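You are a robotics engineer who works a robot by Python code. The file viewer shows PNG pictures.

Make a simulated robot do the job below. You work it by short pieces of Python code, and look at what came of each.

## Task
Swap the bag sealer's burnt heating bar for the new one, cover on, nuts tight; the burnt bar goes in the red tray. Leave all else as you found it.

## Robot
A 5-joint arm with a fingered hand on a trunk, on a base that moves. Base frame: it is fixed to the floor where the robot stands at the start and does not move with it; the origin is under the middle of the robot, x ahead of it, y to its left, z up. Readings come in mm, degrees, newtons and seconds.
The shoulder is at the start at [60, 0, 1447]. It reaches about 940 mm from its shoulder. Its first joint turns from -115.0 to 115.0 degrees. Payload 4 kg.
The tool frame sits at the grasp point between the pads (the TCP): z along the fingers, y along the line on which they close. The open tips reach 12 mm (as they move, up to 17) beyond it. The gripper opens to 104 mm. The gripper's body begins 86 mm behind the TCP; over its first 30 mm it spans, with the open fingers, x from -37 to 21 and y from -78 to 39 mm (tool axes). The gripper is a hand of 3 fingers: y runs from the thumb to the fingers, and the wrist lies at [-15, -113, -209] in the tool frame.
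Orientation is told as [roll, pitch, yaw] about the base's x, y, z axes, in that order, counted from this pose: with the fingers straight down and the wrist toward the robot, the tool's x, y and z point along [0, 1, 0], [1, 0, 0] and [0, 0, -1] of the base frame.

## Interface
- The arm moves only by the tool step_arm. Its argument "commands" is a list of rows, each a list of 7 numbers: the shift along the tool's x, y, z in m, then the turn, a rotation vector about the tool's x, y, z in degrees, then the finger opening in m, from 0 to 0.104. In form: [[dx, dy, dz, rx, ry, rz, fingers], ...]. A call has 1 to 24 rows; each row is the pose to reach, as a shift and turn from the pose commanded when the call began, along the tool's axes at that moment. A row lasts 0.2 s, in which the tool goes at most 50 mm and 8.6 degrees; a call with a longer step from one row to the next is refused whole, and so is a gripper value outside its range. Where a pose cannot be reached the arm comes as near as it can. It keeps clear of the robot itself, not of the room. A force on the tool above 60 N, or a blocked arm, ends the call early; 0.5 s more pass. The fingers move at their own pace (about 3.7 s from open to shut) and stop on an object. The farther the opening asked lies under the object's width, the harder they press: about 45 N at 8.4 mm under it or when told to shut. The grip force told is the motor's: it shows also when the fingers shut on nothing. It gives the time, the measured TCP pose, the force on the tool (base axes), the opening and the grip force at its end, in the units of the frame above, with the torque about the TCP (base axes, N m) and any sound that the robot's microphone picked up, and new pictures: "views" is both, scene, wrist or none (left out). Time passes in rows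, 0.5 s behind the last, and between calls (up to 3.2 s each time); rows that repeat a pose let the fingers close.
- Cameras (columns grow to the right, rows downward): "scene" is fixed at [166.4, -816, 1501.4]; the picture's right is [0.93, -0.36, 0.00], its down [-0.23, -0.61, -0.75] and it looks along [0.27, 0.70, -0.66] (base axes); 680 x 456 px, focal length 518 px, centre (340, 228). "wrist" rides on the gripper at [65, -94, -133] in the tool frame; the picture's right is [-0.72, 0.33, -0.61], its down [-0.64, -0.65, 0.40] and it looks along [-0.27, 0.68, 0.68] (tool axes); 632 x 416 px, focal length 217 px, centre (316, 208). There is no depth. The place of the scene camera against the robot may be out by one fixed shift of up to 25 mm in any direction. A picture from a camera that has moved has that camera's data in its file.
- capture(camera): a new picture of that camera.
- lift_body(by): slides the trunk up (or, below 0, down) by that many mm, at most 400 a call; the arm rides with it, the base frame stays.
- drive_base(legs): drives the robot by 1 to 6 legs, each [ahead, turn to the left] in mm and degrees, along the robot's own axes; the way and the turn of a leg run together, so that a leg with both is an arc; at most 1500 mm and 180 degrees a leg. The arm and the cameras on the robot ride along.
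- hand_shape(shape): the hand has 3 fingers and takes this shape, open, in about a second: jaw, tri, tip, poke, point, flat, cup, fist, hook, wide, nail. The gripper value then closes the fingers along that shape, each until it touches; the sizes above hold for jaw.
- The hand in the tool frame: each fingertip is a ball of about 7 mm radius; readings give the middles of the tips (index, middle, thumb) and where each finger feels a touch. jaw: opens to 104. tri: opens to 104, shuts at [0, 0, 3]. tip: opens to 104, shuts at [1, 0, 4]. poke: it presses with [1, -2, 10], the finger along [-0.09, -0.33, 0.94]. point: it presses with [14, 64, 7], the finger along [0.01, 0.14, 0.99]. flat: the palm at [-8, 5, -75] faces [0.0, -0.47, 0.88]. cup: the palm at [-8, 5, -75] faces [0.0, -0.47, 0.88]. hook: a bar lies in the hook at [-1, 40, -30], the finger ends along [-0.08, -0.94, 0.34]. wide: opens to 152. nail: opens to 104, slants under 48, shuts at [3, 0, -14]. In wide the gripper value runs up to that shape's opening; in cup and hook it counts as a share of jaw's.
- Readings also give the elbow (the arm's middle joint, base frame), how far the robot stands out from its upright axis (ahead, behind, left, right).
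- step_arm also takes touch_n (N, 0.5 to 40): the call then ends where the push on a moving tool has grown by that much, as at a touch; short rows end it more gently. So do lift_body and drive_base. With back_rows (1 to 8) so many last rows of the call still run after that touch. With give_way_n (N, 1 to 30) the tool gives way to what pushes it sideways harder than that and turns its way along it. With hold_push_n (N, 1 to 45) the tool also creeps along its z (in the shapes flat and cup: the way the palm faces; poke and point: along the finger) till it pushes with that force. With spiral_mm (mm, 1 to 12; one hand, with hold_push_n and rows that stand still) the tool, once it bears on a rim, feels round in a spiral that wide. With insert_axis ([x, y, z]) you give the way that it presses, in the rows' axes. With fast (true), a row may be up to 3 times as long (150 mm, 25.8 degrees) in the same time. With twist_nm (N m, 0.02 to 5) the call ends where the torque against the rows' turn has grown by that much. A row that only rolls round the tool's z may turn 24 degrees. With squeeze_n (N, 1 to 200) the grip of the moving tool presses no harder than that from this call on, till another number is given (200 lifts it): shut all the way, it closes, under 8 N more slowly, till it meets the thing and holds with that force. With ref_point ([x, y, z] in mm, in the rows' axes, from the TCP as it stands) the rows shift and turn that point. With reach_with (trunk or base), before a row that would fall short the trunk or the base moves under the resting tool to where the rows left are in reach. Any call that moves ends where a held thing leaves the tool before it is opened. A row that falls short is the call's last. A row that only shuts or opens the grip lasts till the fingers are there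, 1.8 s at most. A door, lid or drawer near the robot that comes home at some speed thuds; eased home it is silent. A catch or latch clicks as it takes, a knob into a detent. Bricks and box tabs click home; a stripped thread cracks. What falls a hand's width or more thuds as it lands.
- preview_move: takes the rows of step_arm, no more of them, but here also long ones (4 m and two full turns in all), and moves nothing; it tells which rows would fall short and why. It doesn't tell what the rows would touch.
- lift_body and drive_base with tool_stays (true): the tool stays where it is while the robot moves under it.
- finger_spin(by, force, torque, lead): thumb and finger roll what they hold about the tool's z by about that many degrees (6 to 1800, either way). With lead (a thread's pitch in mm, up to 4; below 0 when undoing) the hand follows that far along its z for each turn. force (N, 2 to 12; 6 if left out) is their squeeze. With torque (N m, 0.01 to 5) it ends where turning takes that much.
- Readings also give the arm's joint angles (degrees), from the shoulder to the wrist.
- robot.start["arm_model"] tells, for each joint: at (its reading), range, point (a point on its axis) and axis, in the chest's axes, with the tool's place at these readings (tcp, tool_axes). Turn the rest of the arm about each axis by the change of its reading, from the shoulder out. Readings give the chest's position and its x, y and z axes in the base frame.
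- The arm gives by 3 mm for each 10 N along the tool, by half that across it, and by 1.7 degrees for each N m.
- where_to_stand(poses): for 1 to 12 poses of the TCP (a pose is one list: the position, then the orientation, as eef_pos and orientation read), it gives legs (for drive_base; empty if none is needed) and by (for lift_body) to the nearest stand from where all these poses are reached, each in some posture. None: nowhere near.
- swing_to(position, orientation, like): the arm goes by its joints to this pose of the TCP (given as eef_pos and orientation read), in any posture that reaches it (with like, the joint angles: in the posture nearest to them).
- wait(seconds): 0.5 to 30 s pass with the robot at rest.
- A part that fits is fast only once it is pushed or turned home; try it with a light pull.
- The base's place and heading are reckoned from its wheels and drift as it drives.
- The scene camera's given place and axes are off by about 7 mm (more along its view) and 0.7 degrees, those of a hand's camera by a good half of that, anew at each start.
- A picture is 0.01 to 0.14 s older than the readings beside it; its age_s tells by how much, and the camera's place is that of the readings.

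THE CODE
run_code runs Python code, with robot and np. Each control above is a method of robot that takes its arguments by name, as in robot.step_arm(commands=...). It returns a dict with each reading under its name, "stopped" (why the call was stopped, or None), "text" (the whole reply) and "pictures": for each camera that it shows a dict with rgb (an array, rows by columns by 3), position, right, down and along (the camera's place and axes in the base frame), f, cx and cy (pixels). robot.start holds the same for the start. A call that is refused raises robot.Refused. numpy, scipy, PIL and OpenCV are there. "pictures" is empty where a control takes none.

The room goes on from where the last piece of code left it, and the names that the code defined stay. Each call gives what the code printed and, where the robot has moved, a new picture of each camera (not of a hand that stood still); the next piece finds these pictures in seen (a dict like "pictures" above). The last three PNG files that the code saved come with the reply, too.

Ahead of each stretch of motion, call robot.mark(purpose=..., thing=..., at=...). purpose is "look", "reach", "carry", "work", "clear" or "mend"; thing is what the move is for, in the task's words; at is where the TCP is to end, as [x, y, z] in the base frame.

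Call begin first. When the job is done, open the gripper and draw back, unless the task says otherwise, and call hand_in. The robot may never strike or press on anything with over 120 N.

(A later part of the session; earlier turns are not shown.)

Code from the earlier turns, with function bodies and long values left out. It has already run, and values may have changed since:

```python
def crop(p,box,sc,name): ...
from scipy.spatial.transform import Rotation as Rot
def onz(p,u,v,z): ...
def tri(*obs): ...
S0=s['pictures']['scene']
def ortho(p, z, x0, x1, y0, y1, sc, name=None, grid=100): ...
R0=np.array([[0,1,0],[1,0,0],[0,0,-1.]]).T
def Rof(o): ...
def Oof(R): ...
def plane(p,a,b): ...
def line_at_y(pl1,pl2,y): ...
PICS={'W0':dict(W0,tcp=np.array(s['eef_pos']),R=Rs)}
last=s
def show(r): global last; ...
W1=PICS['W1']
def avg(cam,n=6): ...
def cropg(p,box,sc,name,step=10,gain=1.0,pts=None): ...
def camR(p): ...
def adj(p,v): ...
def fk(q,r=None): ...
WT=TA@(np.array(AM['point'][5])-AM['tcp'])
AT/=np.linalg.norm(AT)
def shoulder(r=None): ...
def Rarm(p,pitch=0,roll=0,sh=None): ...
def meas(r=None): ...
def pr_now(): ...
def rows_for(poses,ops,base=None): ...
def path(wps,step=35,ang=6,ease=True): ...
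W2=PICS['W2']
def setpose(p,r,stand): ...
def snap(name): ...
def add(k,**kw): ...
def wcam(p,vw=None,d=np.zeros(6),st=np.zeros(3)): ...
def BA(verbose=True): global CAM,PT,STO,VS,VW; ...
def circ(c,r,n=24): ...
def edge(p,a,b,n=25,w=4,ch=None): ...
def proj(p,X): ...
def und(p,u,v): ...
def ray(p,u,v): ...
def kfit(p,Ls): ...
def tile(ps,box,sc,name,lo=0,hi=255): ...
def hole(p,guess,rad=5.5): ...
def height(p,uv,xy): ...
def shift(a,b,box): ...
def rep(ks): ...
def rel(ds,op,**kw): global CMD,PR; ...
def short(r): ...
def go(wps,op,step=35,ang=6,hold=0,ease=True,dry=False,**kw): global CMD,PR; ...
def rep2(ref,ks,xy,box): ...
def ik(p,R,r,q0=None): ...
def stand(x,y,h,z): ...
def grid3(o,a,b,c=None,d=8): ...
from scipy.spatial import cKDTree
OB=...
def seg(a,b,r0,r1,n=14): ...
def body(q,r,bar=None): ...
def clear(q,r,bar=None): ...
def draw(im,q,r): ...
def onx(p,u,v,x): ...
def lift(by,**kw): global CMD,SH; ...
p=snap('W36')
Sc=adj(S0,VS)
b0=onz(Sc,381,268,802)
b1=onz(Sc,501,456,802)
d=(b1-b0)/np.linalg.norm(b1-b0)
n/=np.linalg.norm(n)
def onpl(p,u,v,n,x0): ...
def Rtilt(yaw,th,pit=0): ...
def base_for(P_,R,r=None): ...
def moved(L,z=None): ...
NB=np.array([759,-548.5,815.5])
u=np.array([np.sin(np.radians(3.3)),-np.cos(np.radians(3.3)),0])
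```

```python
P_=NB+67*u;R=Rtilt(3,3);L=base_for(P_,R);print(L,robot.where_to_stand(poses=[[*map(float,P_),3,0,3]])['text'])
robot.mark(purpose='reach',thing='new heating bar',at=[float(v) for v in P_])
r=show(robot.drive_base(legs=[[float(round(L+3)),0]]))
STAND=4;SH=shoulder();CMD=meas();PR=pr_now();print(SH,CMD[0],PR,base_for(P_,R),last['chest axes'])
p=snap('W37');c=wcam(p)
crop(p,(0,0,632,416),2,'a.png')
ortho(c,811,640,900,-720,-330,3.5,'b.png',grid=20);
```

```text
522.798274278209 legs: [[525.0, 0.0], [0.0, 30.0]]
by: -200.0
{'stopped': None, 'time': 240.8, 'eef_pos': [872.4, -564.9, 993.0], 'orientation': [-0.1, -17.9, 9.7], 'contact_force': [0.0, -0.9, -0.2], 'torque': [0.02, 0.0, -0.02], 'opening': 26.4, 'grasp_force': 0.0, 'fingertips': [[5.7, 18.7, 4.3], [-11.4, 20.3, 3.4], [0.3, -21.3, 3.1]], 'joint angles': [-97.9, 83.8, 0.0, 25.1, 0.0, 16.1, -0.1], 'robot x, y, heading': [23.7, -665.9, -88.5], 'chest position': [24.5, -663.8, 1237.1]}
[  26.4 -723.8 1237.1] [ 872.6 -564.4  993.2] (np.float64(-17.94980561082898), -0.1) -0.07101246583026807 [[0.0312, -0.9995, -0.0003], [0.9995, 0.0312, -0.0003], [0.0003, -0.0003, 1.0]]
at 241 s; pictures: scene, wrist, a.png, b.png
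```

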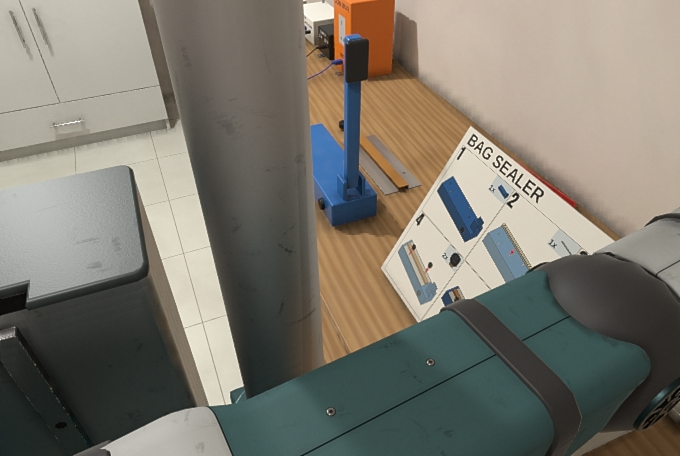

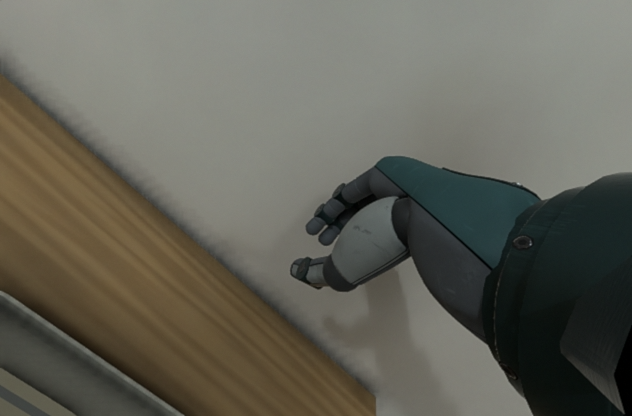

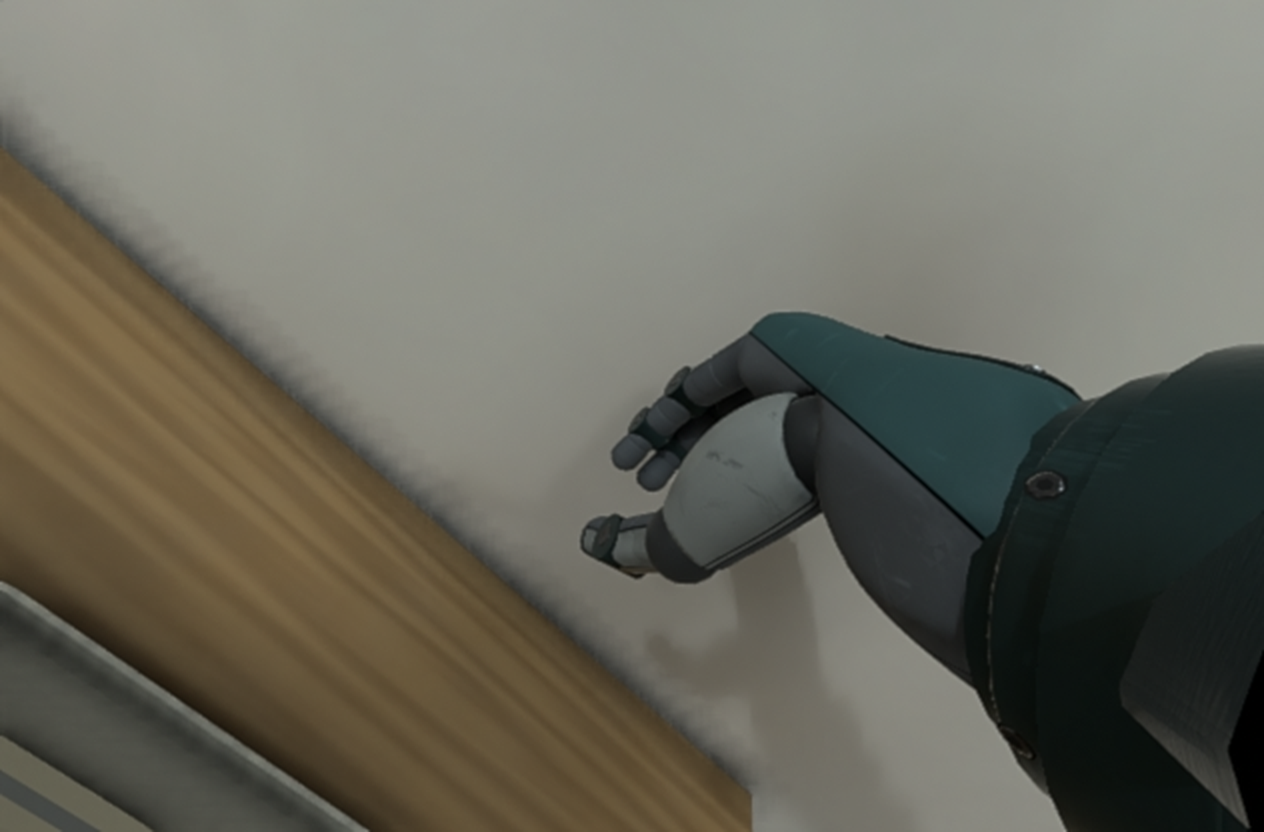

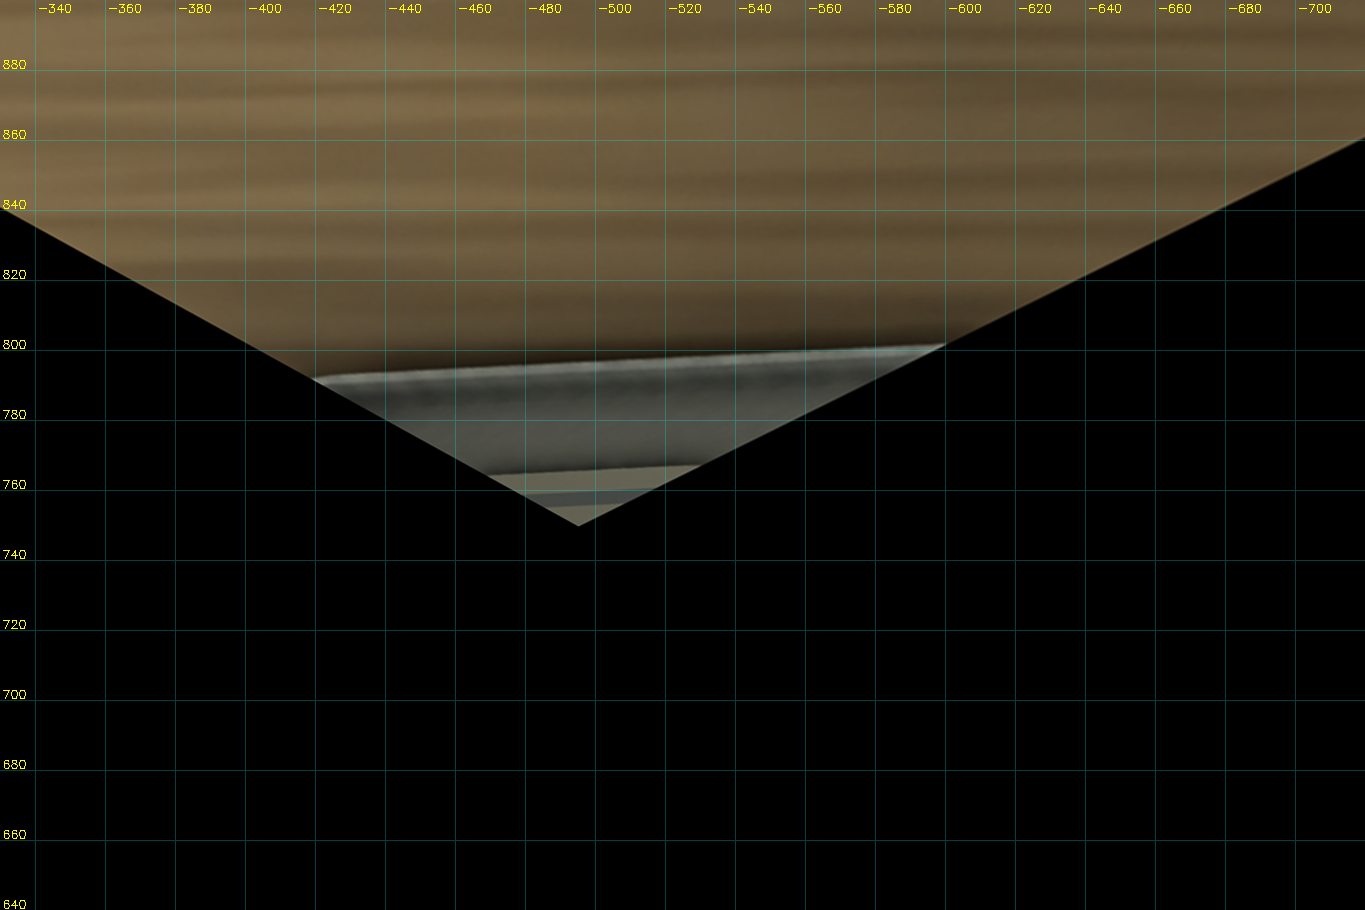

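```python
_body=body
def body(q,r,bar=None):
    B=_body(q,r,bar);p,R,J=fk(q,r);B['cam']+=[(p+R@np.array([73,-102,-141.]),24)]+seg(p+R@np.array([65,-100,-140.]),p+R@np.array([0,-70,-145.]),12,12);return B
def chk(wps,bar=None,**kw):
    poses,_=path(wps,step=15);q=None;out=[]
    for P_,R in poses:
        q,e=ik(P_,R,last,q);c=clear(q,last,bar);out.append(min(c.values()))
    print(out);return min(out)[0]
wps=[[820,-636,955,-8,3],[768,-634,848,0,5]]
assert chk(wps)>15
r=go(wps,27,step=30,ang=5)
p=snap('W38');c=wcam(p)
crop(p,(0,0,632,416),2,'a.png')
ortho(c,811.5,640,900,-720,-330,3.5,'b.png',grid=20);
```

```text
[(70, 'fore'), (69, 'cam'), (66, 'cam'), (62, 'cam'), (58, 'cam'), (53, 'cam'), (47, 'cam'), (40, 'cam'), (34, 'cam'), (31, 'cam'), (30, 'cam'), (32, 'cam'), (34, 'fore'), (29, 'fore'), (26, 'fore'), (25, 'fore')]
{'stopped': None, 'time': 243.1, 'eef_pos': [766.1, -636.0, 848.2], 'orientation': [3.0, 0.1, 1.5], 'contact_force': [-0.2, -0.1, -0.7], 'torque': [0.01, -0.02, 0.0], 'opening': 27.8, 'grasp_force': 0.1, 'fingertips': [[6.2, 19.4, 4.1], [-10.3, 21.2, 2.4], [0.2, -21.6, 3.3]], 'joint angles': [-93.6, 79.6, 0.0, 51.7, 0.0, 11.6, 5.0], 'robot x, y, heading': [23.7, -665.8, -88.5], 'chest position': [24.4, -663.3, 1237.1]}
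    {"joints allow a turn about the tool's z of": [0.0, 0.0]}
   rows 9 meas [ 766.9 -635.6  847.9] aim [ 768. -634.  848.] [3.  0.1 1.5]
at 243 s; pictures: scene, wrist, a.png, b.png
```

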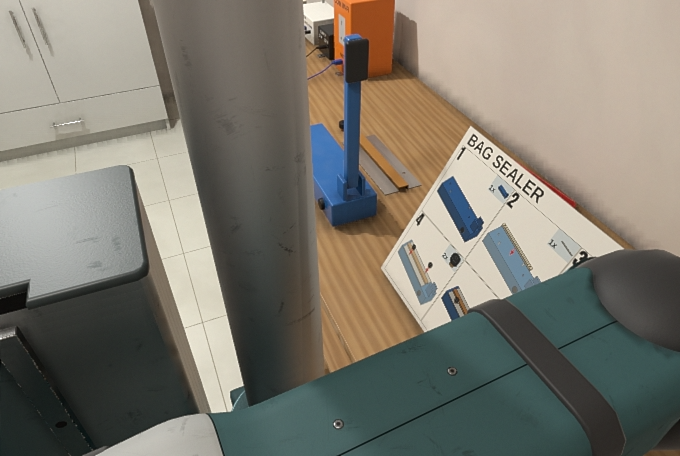

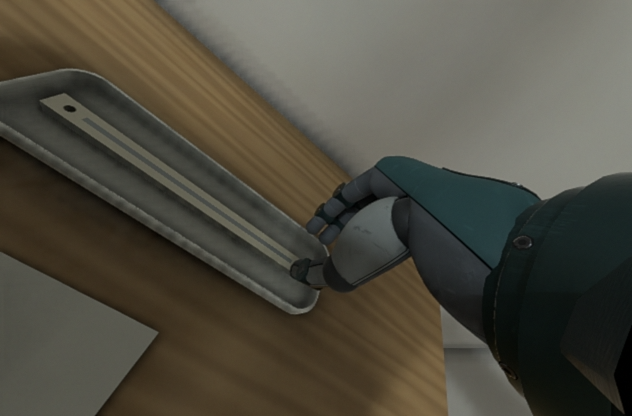

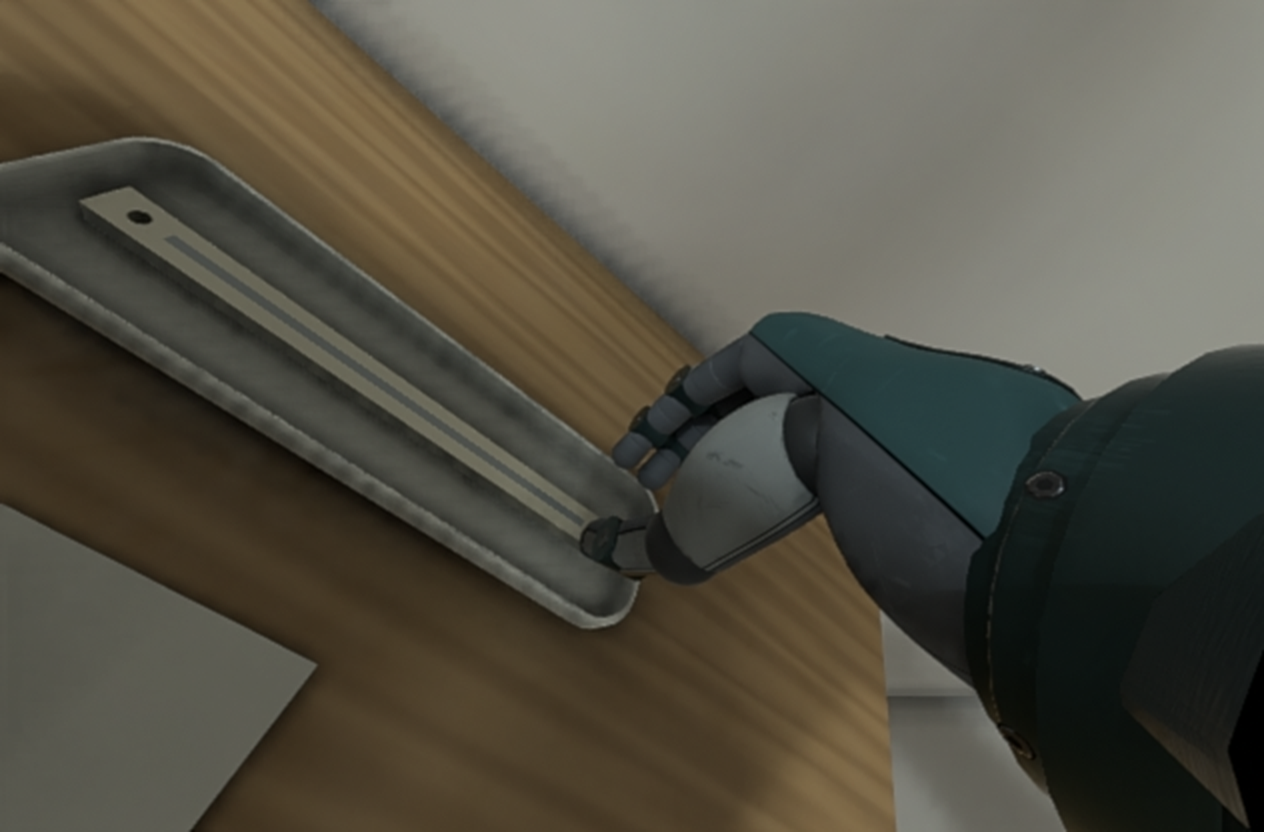

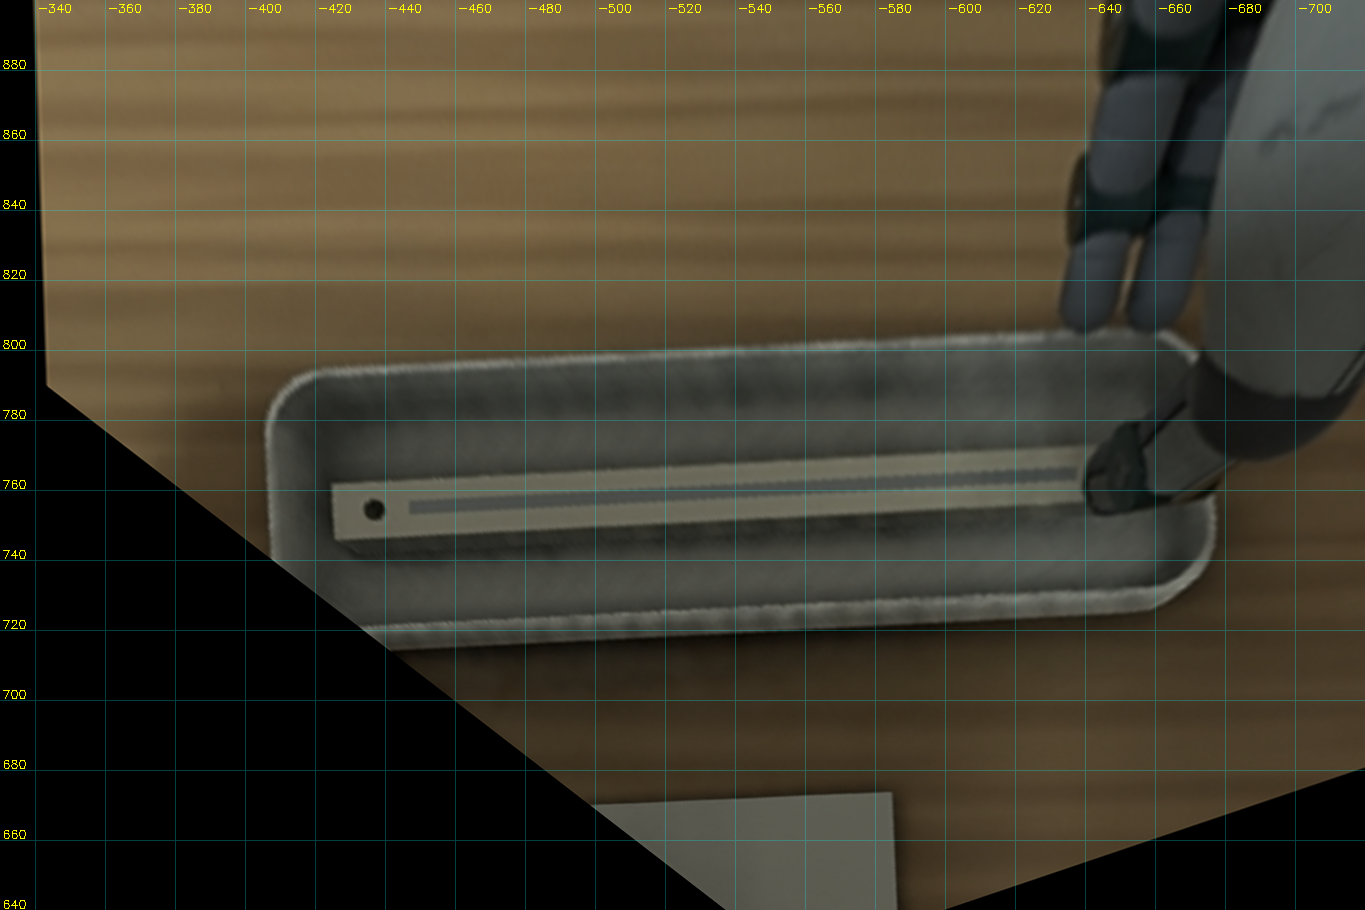

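```python
from scipy.optimize import brentq
c=wcam(PICS['W38']);print('foot',onz(c,159.3,332,801))
HL=onz(c,*hole(PICS['W38'],(69.8,108.4),8),811.5);print(HL)
OB['board']=cKDTree(grid3([461,-172.5,802],[12,-423,0],[153,4,268],[4,0,-2],d=5))
u=np.array([np.sin(np.radians(3.0)),-np.cos(np.radians(3.0)),0]);G=HL+(105+66)*u;G[2]=821
ro=brentq(lambda x:Oof(Rarm(G,0,x))[2]-2.8,0,12);print(G,ro,Oof(Rarm(G,0,ro)))
wps=[[G[0]+.5,G[1]-2,836,0,ro],[*G,0,ro]]
assert chk(wps+[[G[0],G[1],814,0,ro]])>=8
r=go(wps,27,step=12)
r=rel([[0,0,-z] for z in np.arange(1.5,13,1.5)],27,touch_n=2)
p=snap('W39');c=wcam(p)
cropg(p,(260,180,380,310),8,'a.png',gain=1.6)
ortho(c,811.5,690,840,-700,-400,4.5,'b.png',grid=20);
```

```text
foot [ 674.7 -585.   801. ]
[ 754.4 -436.9  811.5]
[ 763.4 -607.7  821. ] 5.915431657753116 [3.6 0.1 2.8]
[(26, 'fore'), (17, 'fore'), (12, 'fore'), (11, 'fore'), (11, 'fore')]
{'stopped': None, 'time': 244.5, 'eef_pos': [763.1, -607.5, 821.6], 'orientation': [3.5, 0.0, 3.0], 'contact_force': [-1.1, 0.3, 0.3], 'torque': [-0.01, 0.01, -0.01], 'opening': 27.8, 'grasp_force': 0.1, 'fingertips': [[6.2, 19.4, 4.1], [-10.7, 20.4, 3.7], [0.2, -21.6, 3.3]], 'joint angles': [-95.8, 83.7, 0.0, 47.9, 0.0, 11.3, 5.7], 'robot x, y, heading': [23.7, -665.8, -88.5], 'chest position': [24.4, -663.3, 1237.1]}
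    {'touch': [None, [-10.8, 32.9, 3.0], None], "joints allow a turn about the tool's z of": [0.0, 0.0]}
   rows 5 meas [ 763.4 -606.9  821.7] aim [ 763.4 -607.7  821. ] [3.6 0.1 2.8]
{'stopped': "stopped in row 3: the force on the tool changed by as much as was asked; the commanded pose now lies on the row's line, as far along as the tool got", 'time': 245.5, 'eef_pos': [763.1, -608.4, 821.5], 'orientation': [3.4, 0.0, 2.9], 'contact_force': [0.0, -0.1, 0.4], 'torque': [-0.02, -0.07, 0.0], 'opening': 28.3, 'grasp_force': 0.0, 'fingertips': [[6.2, 19.4, 4.1], [-10.8, 20.9, 3.6], [0.2, -21.6, 3.3]], 'joint angles': [-95.7, 83.9, 0.0, 47.8, 0.0, 11.3, 5.7], 'robot x, y, heading': [23.7, -665.7, -88.5], 'chest position': [24.2, -663.3, 1237.1]}
    {'touch': [None, [-12.5, 34.8, 2.2], None], "joints allow a turn about the tool's z of": [0.0, 0.0], 'stopped in row 3': "the force on the tool changed by as much as was asked; the commanded pose now lies on the row's line, as far along as the tool got"}
   meas [ 763.1 -608.1  820.8]
at 246 s; pictures: scene, wrist, a.png, b.png
```

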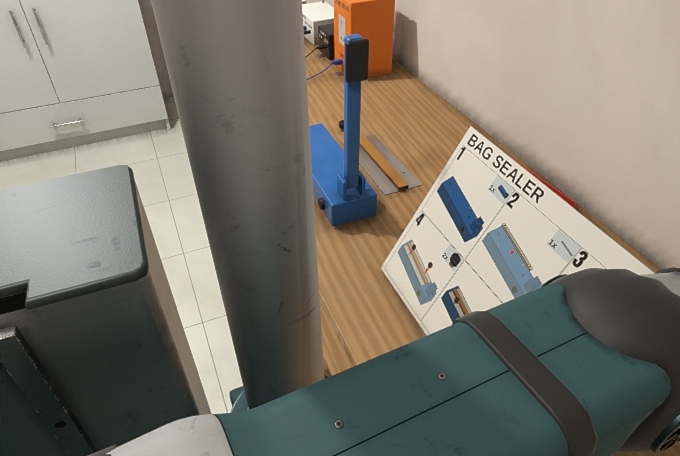

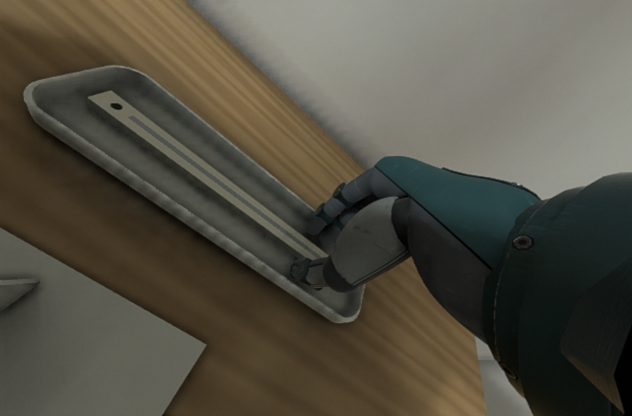

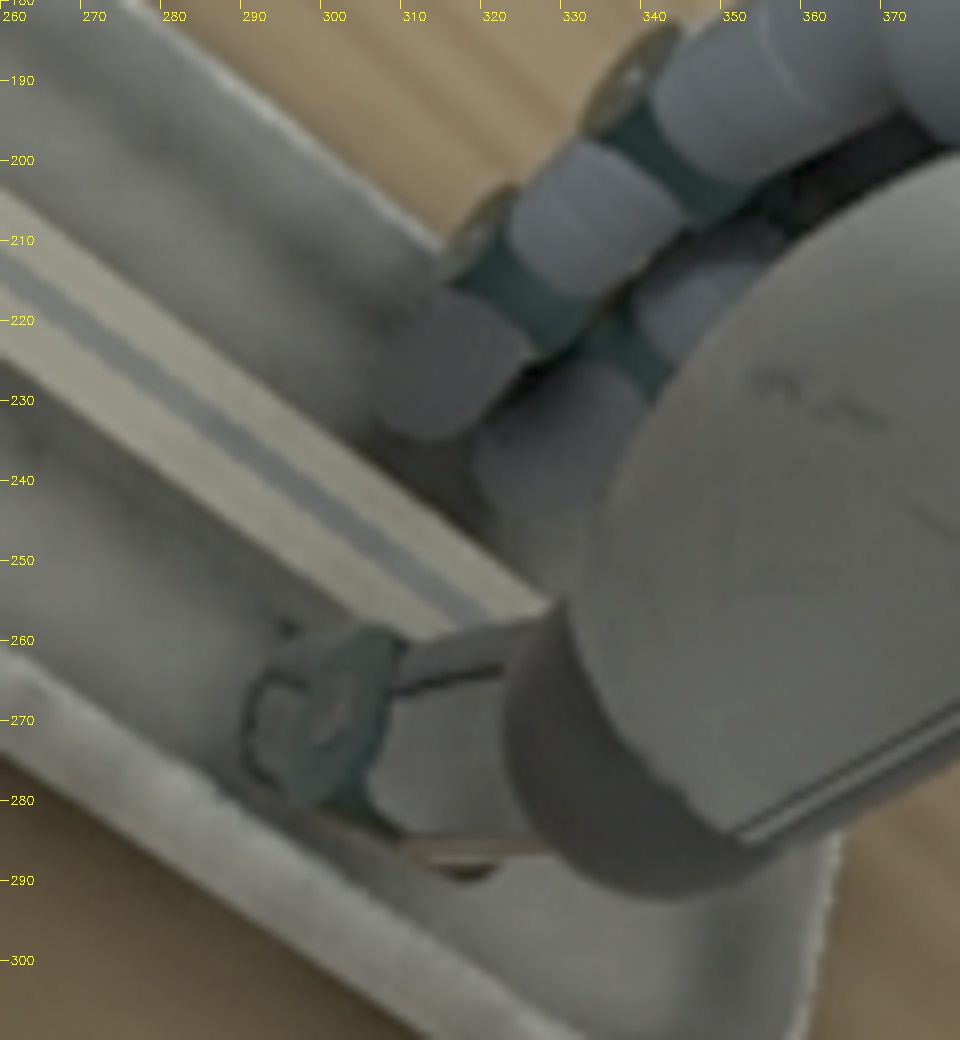

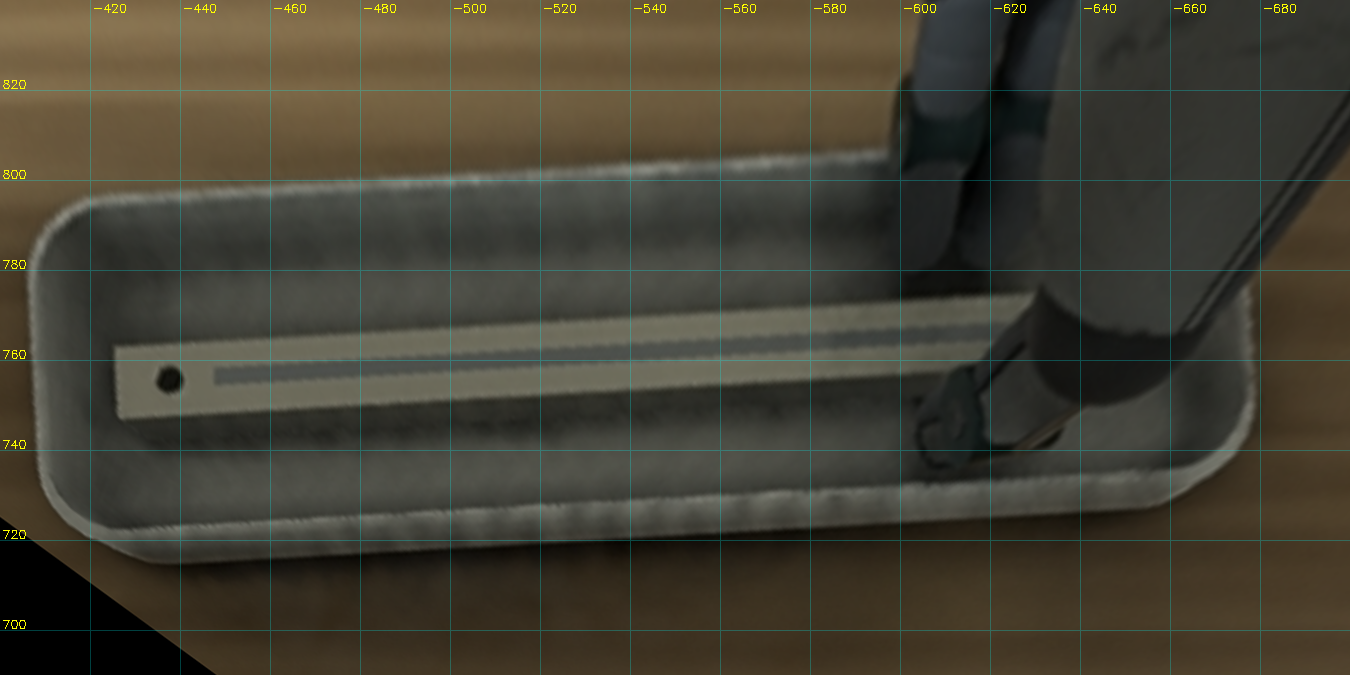

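```python
r=rel([[-1,0,-z] for z in np.arange(.5,12,1.3)],21,touch_n=3)
p=snap('W40');c=wcam(p)
cropg(p,(260,180,380,310),8,'a.png',gain=1.6)
print(onz(c,*hole(p,(118,105),8),811.5))
```

```text
{'stopped': "stopped in row 4: the force on the tool changed by as much as was asked; the commanded pose now lies on the row's line, as far along as the tool got", 'time': 246.9, 'eef_pos': [762.2, -607.6, 821.0], 'orientation': [3.4, 0.1, 2.9], 'contact_force': [0.8, -0.3, 2.0], 'torque': [-0.04, -0.03, -0.02], 'opening': 18.1, 'grasp_force': 9.0, 'fingertips': [[6.1, 10.3, 2.9], [-10.6, 13.4, 2.0], [1.1, -7.0, -0.2]], 'joint angles': [-95.8, 83.9, 0.0, 47.7, 0.0, 11.3, 5.7], 'robot x, y, heading': [23.7, -665.8, -88.5], 'chest position': [24.3, -663.3, 1237.1]}
    {'touch': [[4.9, 9.4, 8.3], None, [-1.6, -7.5, 8.1]], "joints allow a turn about the tool's z of": [0.0, 0.0], 'stopped in row 4': "the force on the tool changed by as much as was asked; the commanded pose now lies on the row's line, as far along as the tool got"}
   meas [ 762.9 -607.   820.9]
[ 755.6 -437.1  811.5]
at 247 s; pictures: scene, wrist, a.png
```

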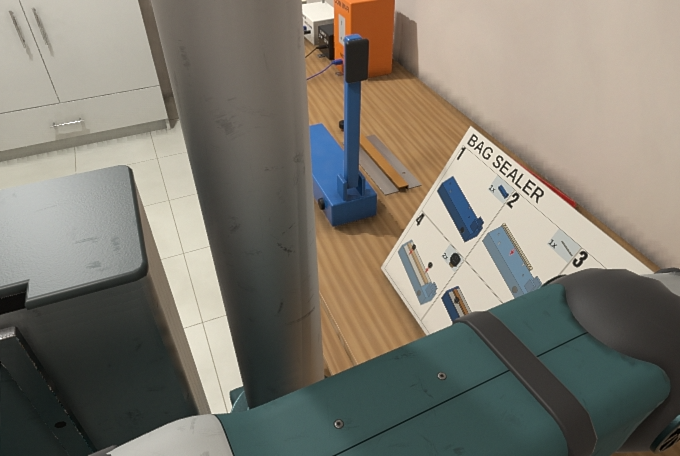

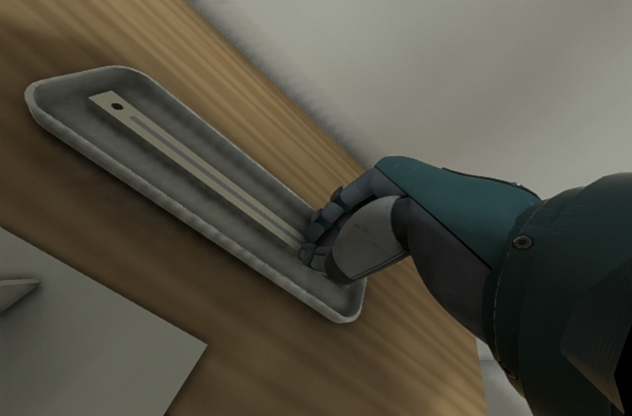

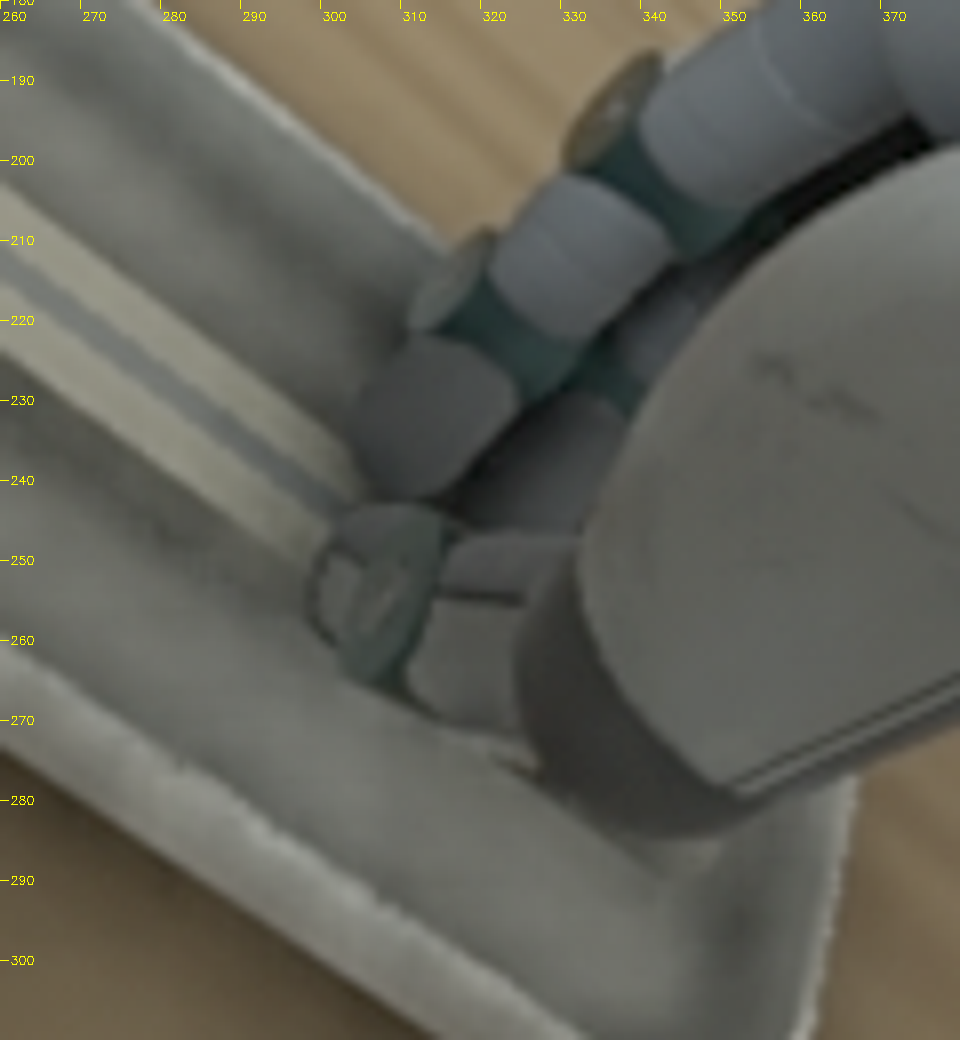

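```python
r=rel([[-.7,0,0]],25)
r=rel([[0,0,-z] for z in (1.5,3,4.5,5.5)],25,touch_n=8)
p=snap('W41');c=wcam(p)
cropg(p,(260,180,380,310),8,'a.png',gain=1.6)
print(onz(c,*hole(p,(119,103),8),812.7))
```

```text
{'stopped': None, 'time': 247.9, 'eef_pos': [761.8, -608.1, 819.3], 'orientation': [3.4, 0.1, 2.9], 'contact_force': [0.1, -0.1, 0.1], 'torque': [-0.01, 0.04, 0.04], 'opening': 23.4, 'grasp_force': 0.0, 'fingertips': [[6.0, 19.3, 4.6], [-10.2, 20.0, 3.0], [-0.8, -21.2, 2.9]], 'joint angles': [-95.7, 83.7, 0.0, 48.3, 0.0, 10.9, 5.7], 'robot x, y, heading': [23.7, -665.8, -88.5], 'chest position': [24.4, -663.3, 1237.1]}
    {'touch': [None, [-11.9, 38.0, -0.6], None], "joints allow a turn about the tool's z of": [0.0, 0.0]}
   meas [ 762.1 -607.9  819.6]
{'stopped': None, 'time': 249.2, 'eef_pos': [762.3, -609.3, 816.9], 'orientation': [3.4, -0.1, 2.9], 'contact_force': [-1.5, -0.6, 4.6], 'torque': [-0.02, -0.04, -0.09], 'opening': 23.1, 'grasp_force': 0.0, 'fingertips': [[4.9, 19.1, 3.9], [-11.6, 18.5, 2.9], [0.6, -19.5, 3.6]], 'joint angles': [-95.7, 84.5, 0.0, 47.5, 0.0, 10.8, 5.7], 'robot x, y, heading': [23.7, -665.8, -88.5], 'chest position': [23.5, -664.7, 1238.3]}
    {'touch': [None, [-11.2, 38.2, -2.7], [1.3, -29.8, 0.4]], "joints allow a turn about the tool's z of": [0.0, 0.0]}
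   meas [ 762.2 -609.3  816.9]
[ 754.8 -439.3  812.7]
at 249 s; pictures: scene, wrist, a.png
```

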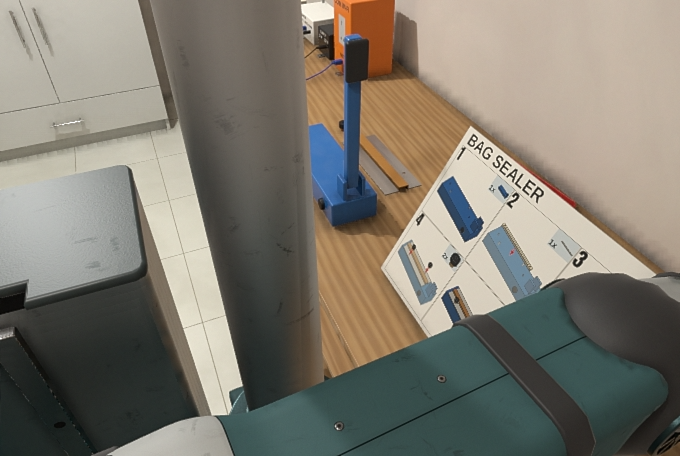

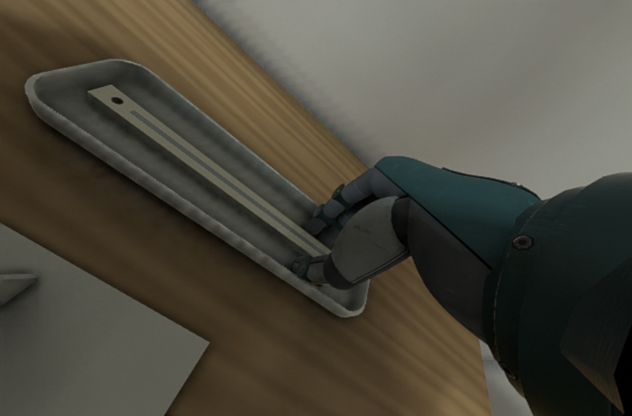

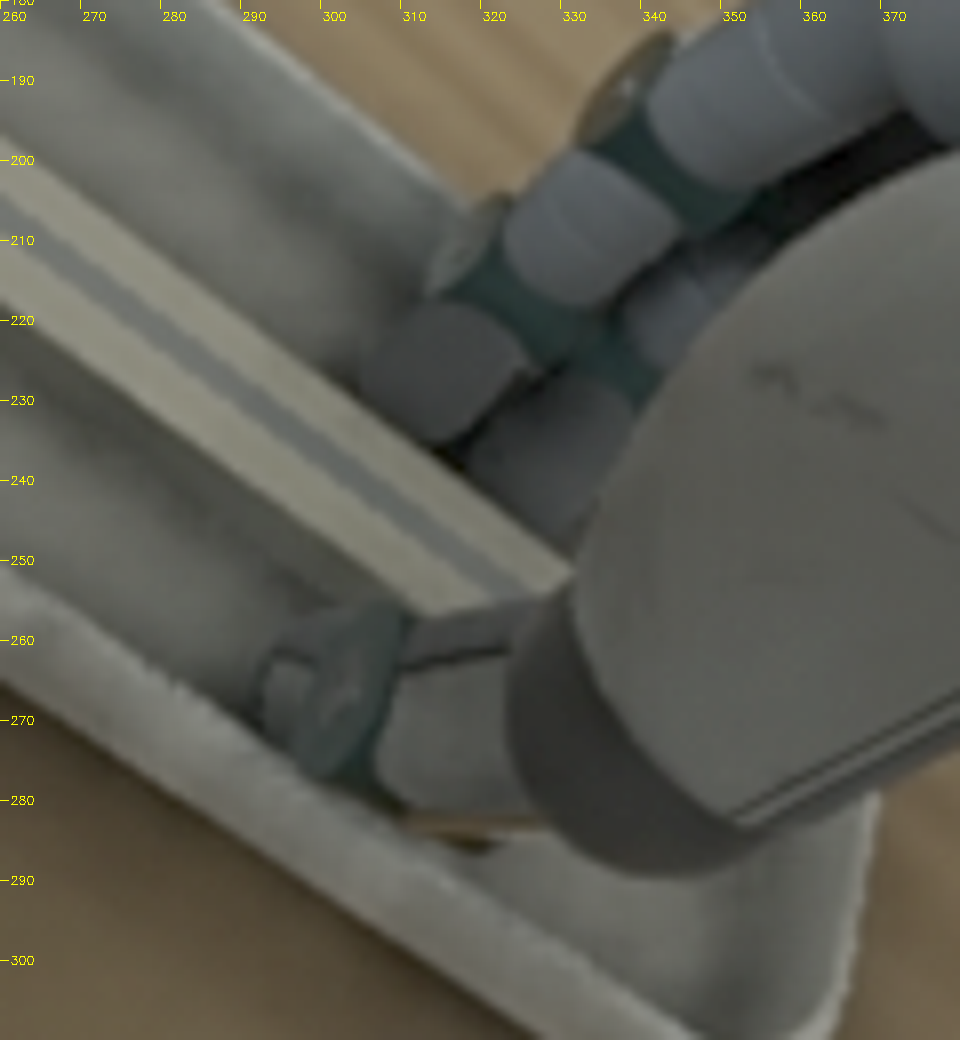

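```python
r=rel([[0,0,0],[1.5,0,0],[1.5,0,0],[1.5,0,0]],0,squeeze_n=16,hold_push_n=5)
p=snap('W42');c=wcam(p)
cropg(p,(260,180,380,310),8,'a.png',gain=1.6)
h=hole(p,(119,101),8);print(h,onz(c,*h,812.7))
ortho(c,812.7,690,840,-700,-400,4.5,'b.png',grid=20);
```

```text
{'stopped': None, 'time': 250.8, 'eef_pos': [764.3, -607.2, 815.9], 'orientation': [3.4, 0.1, 2.9], 'contact_force': [-0.7, -0.4, 4.7], 'torque': [0.0, 0.04, -0.02], 'opening': 10.7, 'grasp_force': 15.6, 'fingertips': [[5.4, 10.8, 4.8], [-11.3, 12.2, 3.1], [-0.3, -13.5, 2.8]], 'joint angles': [-95.7, 84.9, 0.0, 46.6, 0.0, 11.6, 5.7], 'robot x, y, heading': [23.7, -665.8, -88.5], 'chest position': [23.5, -664.7, 1238.3]}
    {'mean force': [-0.6, -0.73, 4.9], 'touch': [[4.8, 7.0, 4.0], [-11.4, 7.8, 4.6], [1.1, -11.0, 5.5]], "joints allow a turn about the tool's z of": [0.0, 0.0]}
   meas [ 763.5 -608.2  816.1]
[113.7 101.4] [ 753.2 -438.4  812.7]
at 251 s; pictures: scene, wrist, a.png, b.png
```

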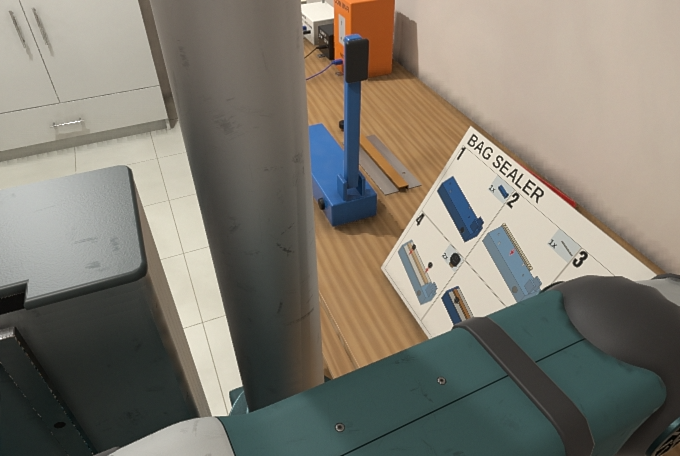

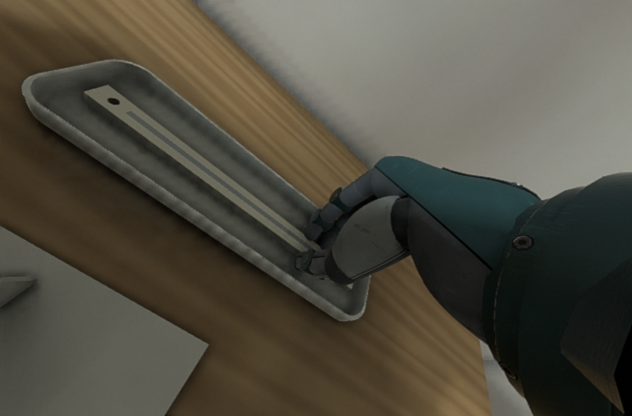

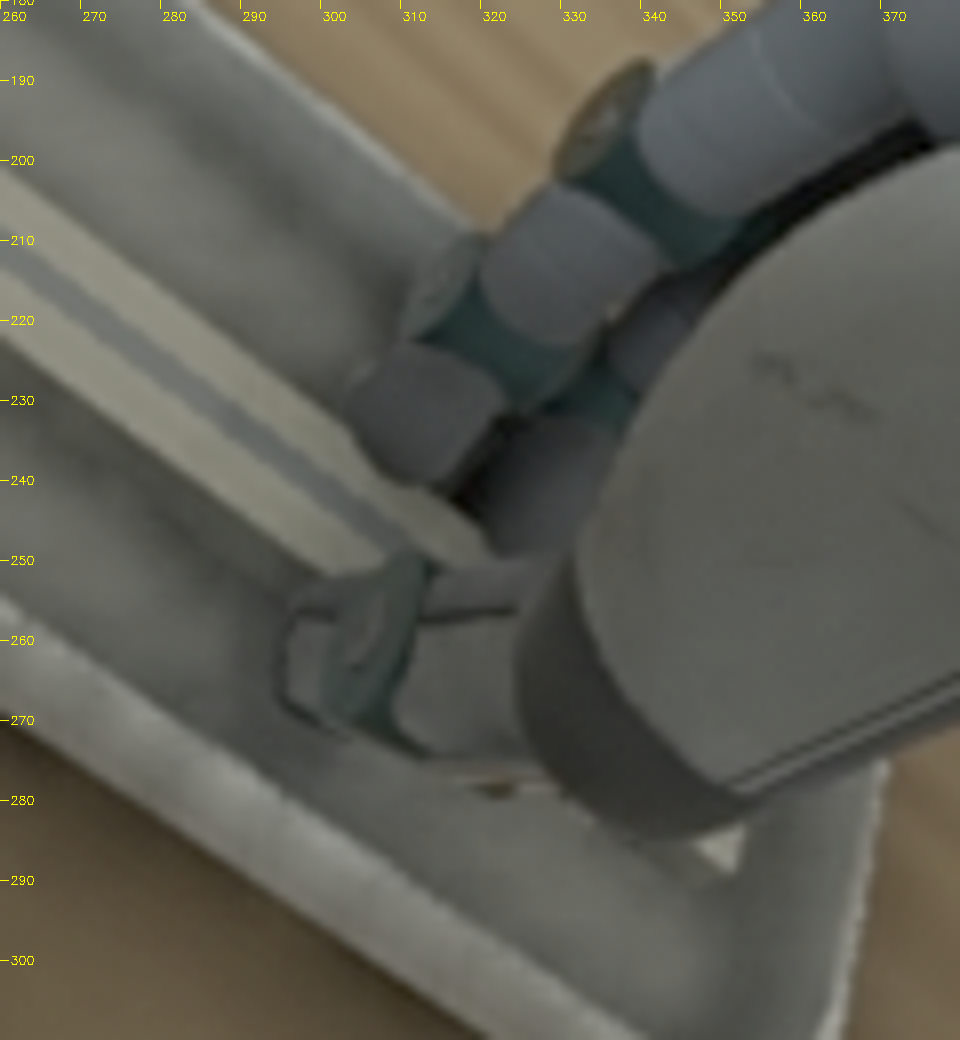

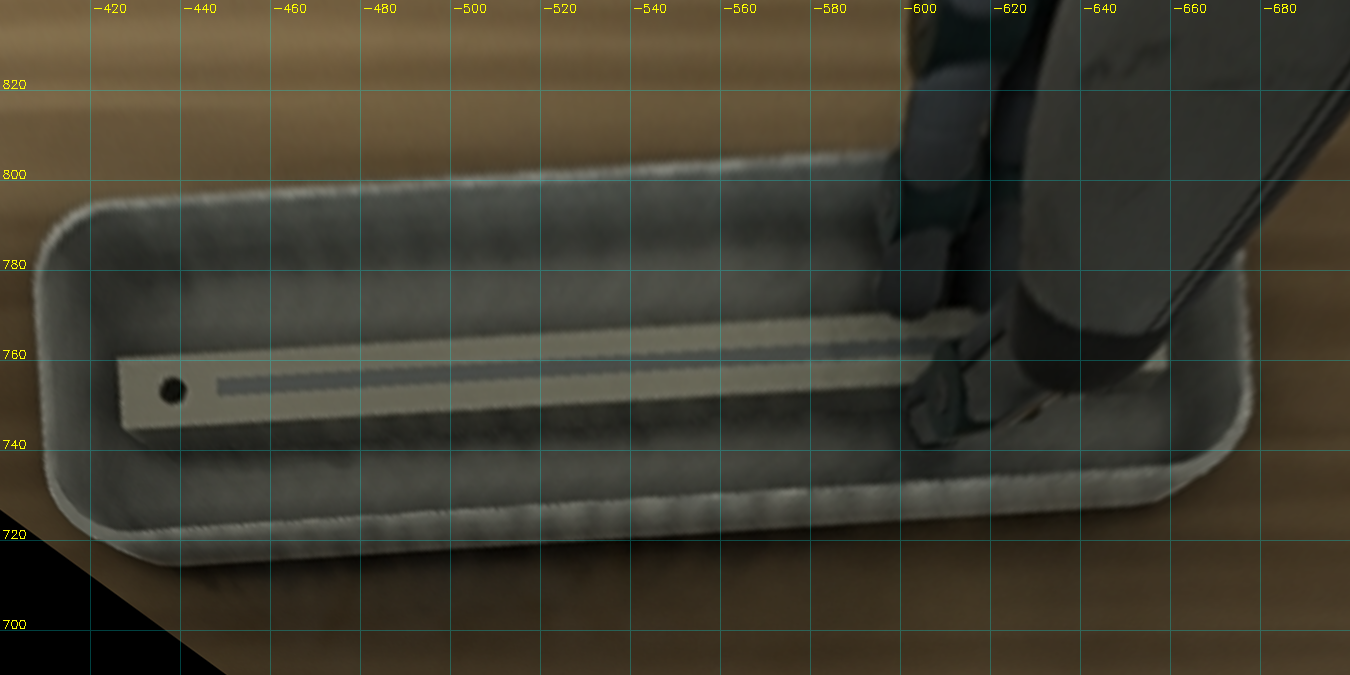

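```python
robot.mark(purpose='carry',thing='new heating bar',at=[459,83,872])
r=rel([[0,0,2],[0,0,5],[0,0,10],[0,0,16],[1,-2,23],[3,-6,30]],0)
p=snap('W43');c=wcam(p)
h=hole(p,(114,103),9);h=hole(p,h,8);print(h)
tile([PICS['W42'],p],(60,60,390,330),2.2,'a.png',0,160)
cropg(p,(260,180,380,310),8,'b.png',gain=1.6)
```

```text
{'stopped': None, 'time': 252.4, 'eef_pos': [766.1, -614.4, 841.6], 'orientation': [3.1, 0.1, 2.8], 'contact_force': [-0.3, 0.5, -0.5], 'torque': [-0.06, 0.01, -0.01], 'opening': 10.6, 'grasp_force': 15.8, 'fingertips': [[5.4, 10.8, 4.8], [-10.8, 12.0, 3.8], [-0.3, -13.5, 2.8]], 'joint angles': [-95.3, 80.8, 0.0, 50.2, 0.0, 12.0, 5.3], 'robot x, y, heading': [23.7, -665.8, -88.5], 'chest position': [23.5, -663.9, 1236.6]}
    {'touch': [[5.7, 6.7, 4.2], [-11.0, 6.4, 3.4], [-0.6, -9.1, 2.9]], "joints allow a turn about the tool's z of": [0.0, 0.0]}
   meas [ 765.5 -614.   841.4]
[113.4 108.7]
at 252 s; pictures: scene, wrist, a.png, b.png
```

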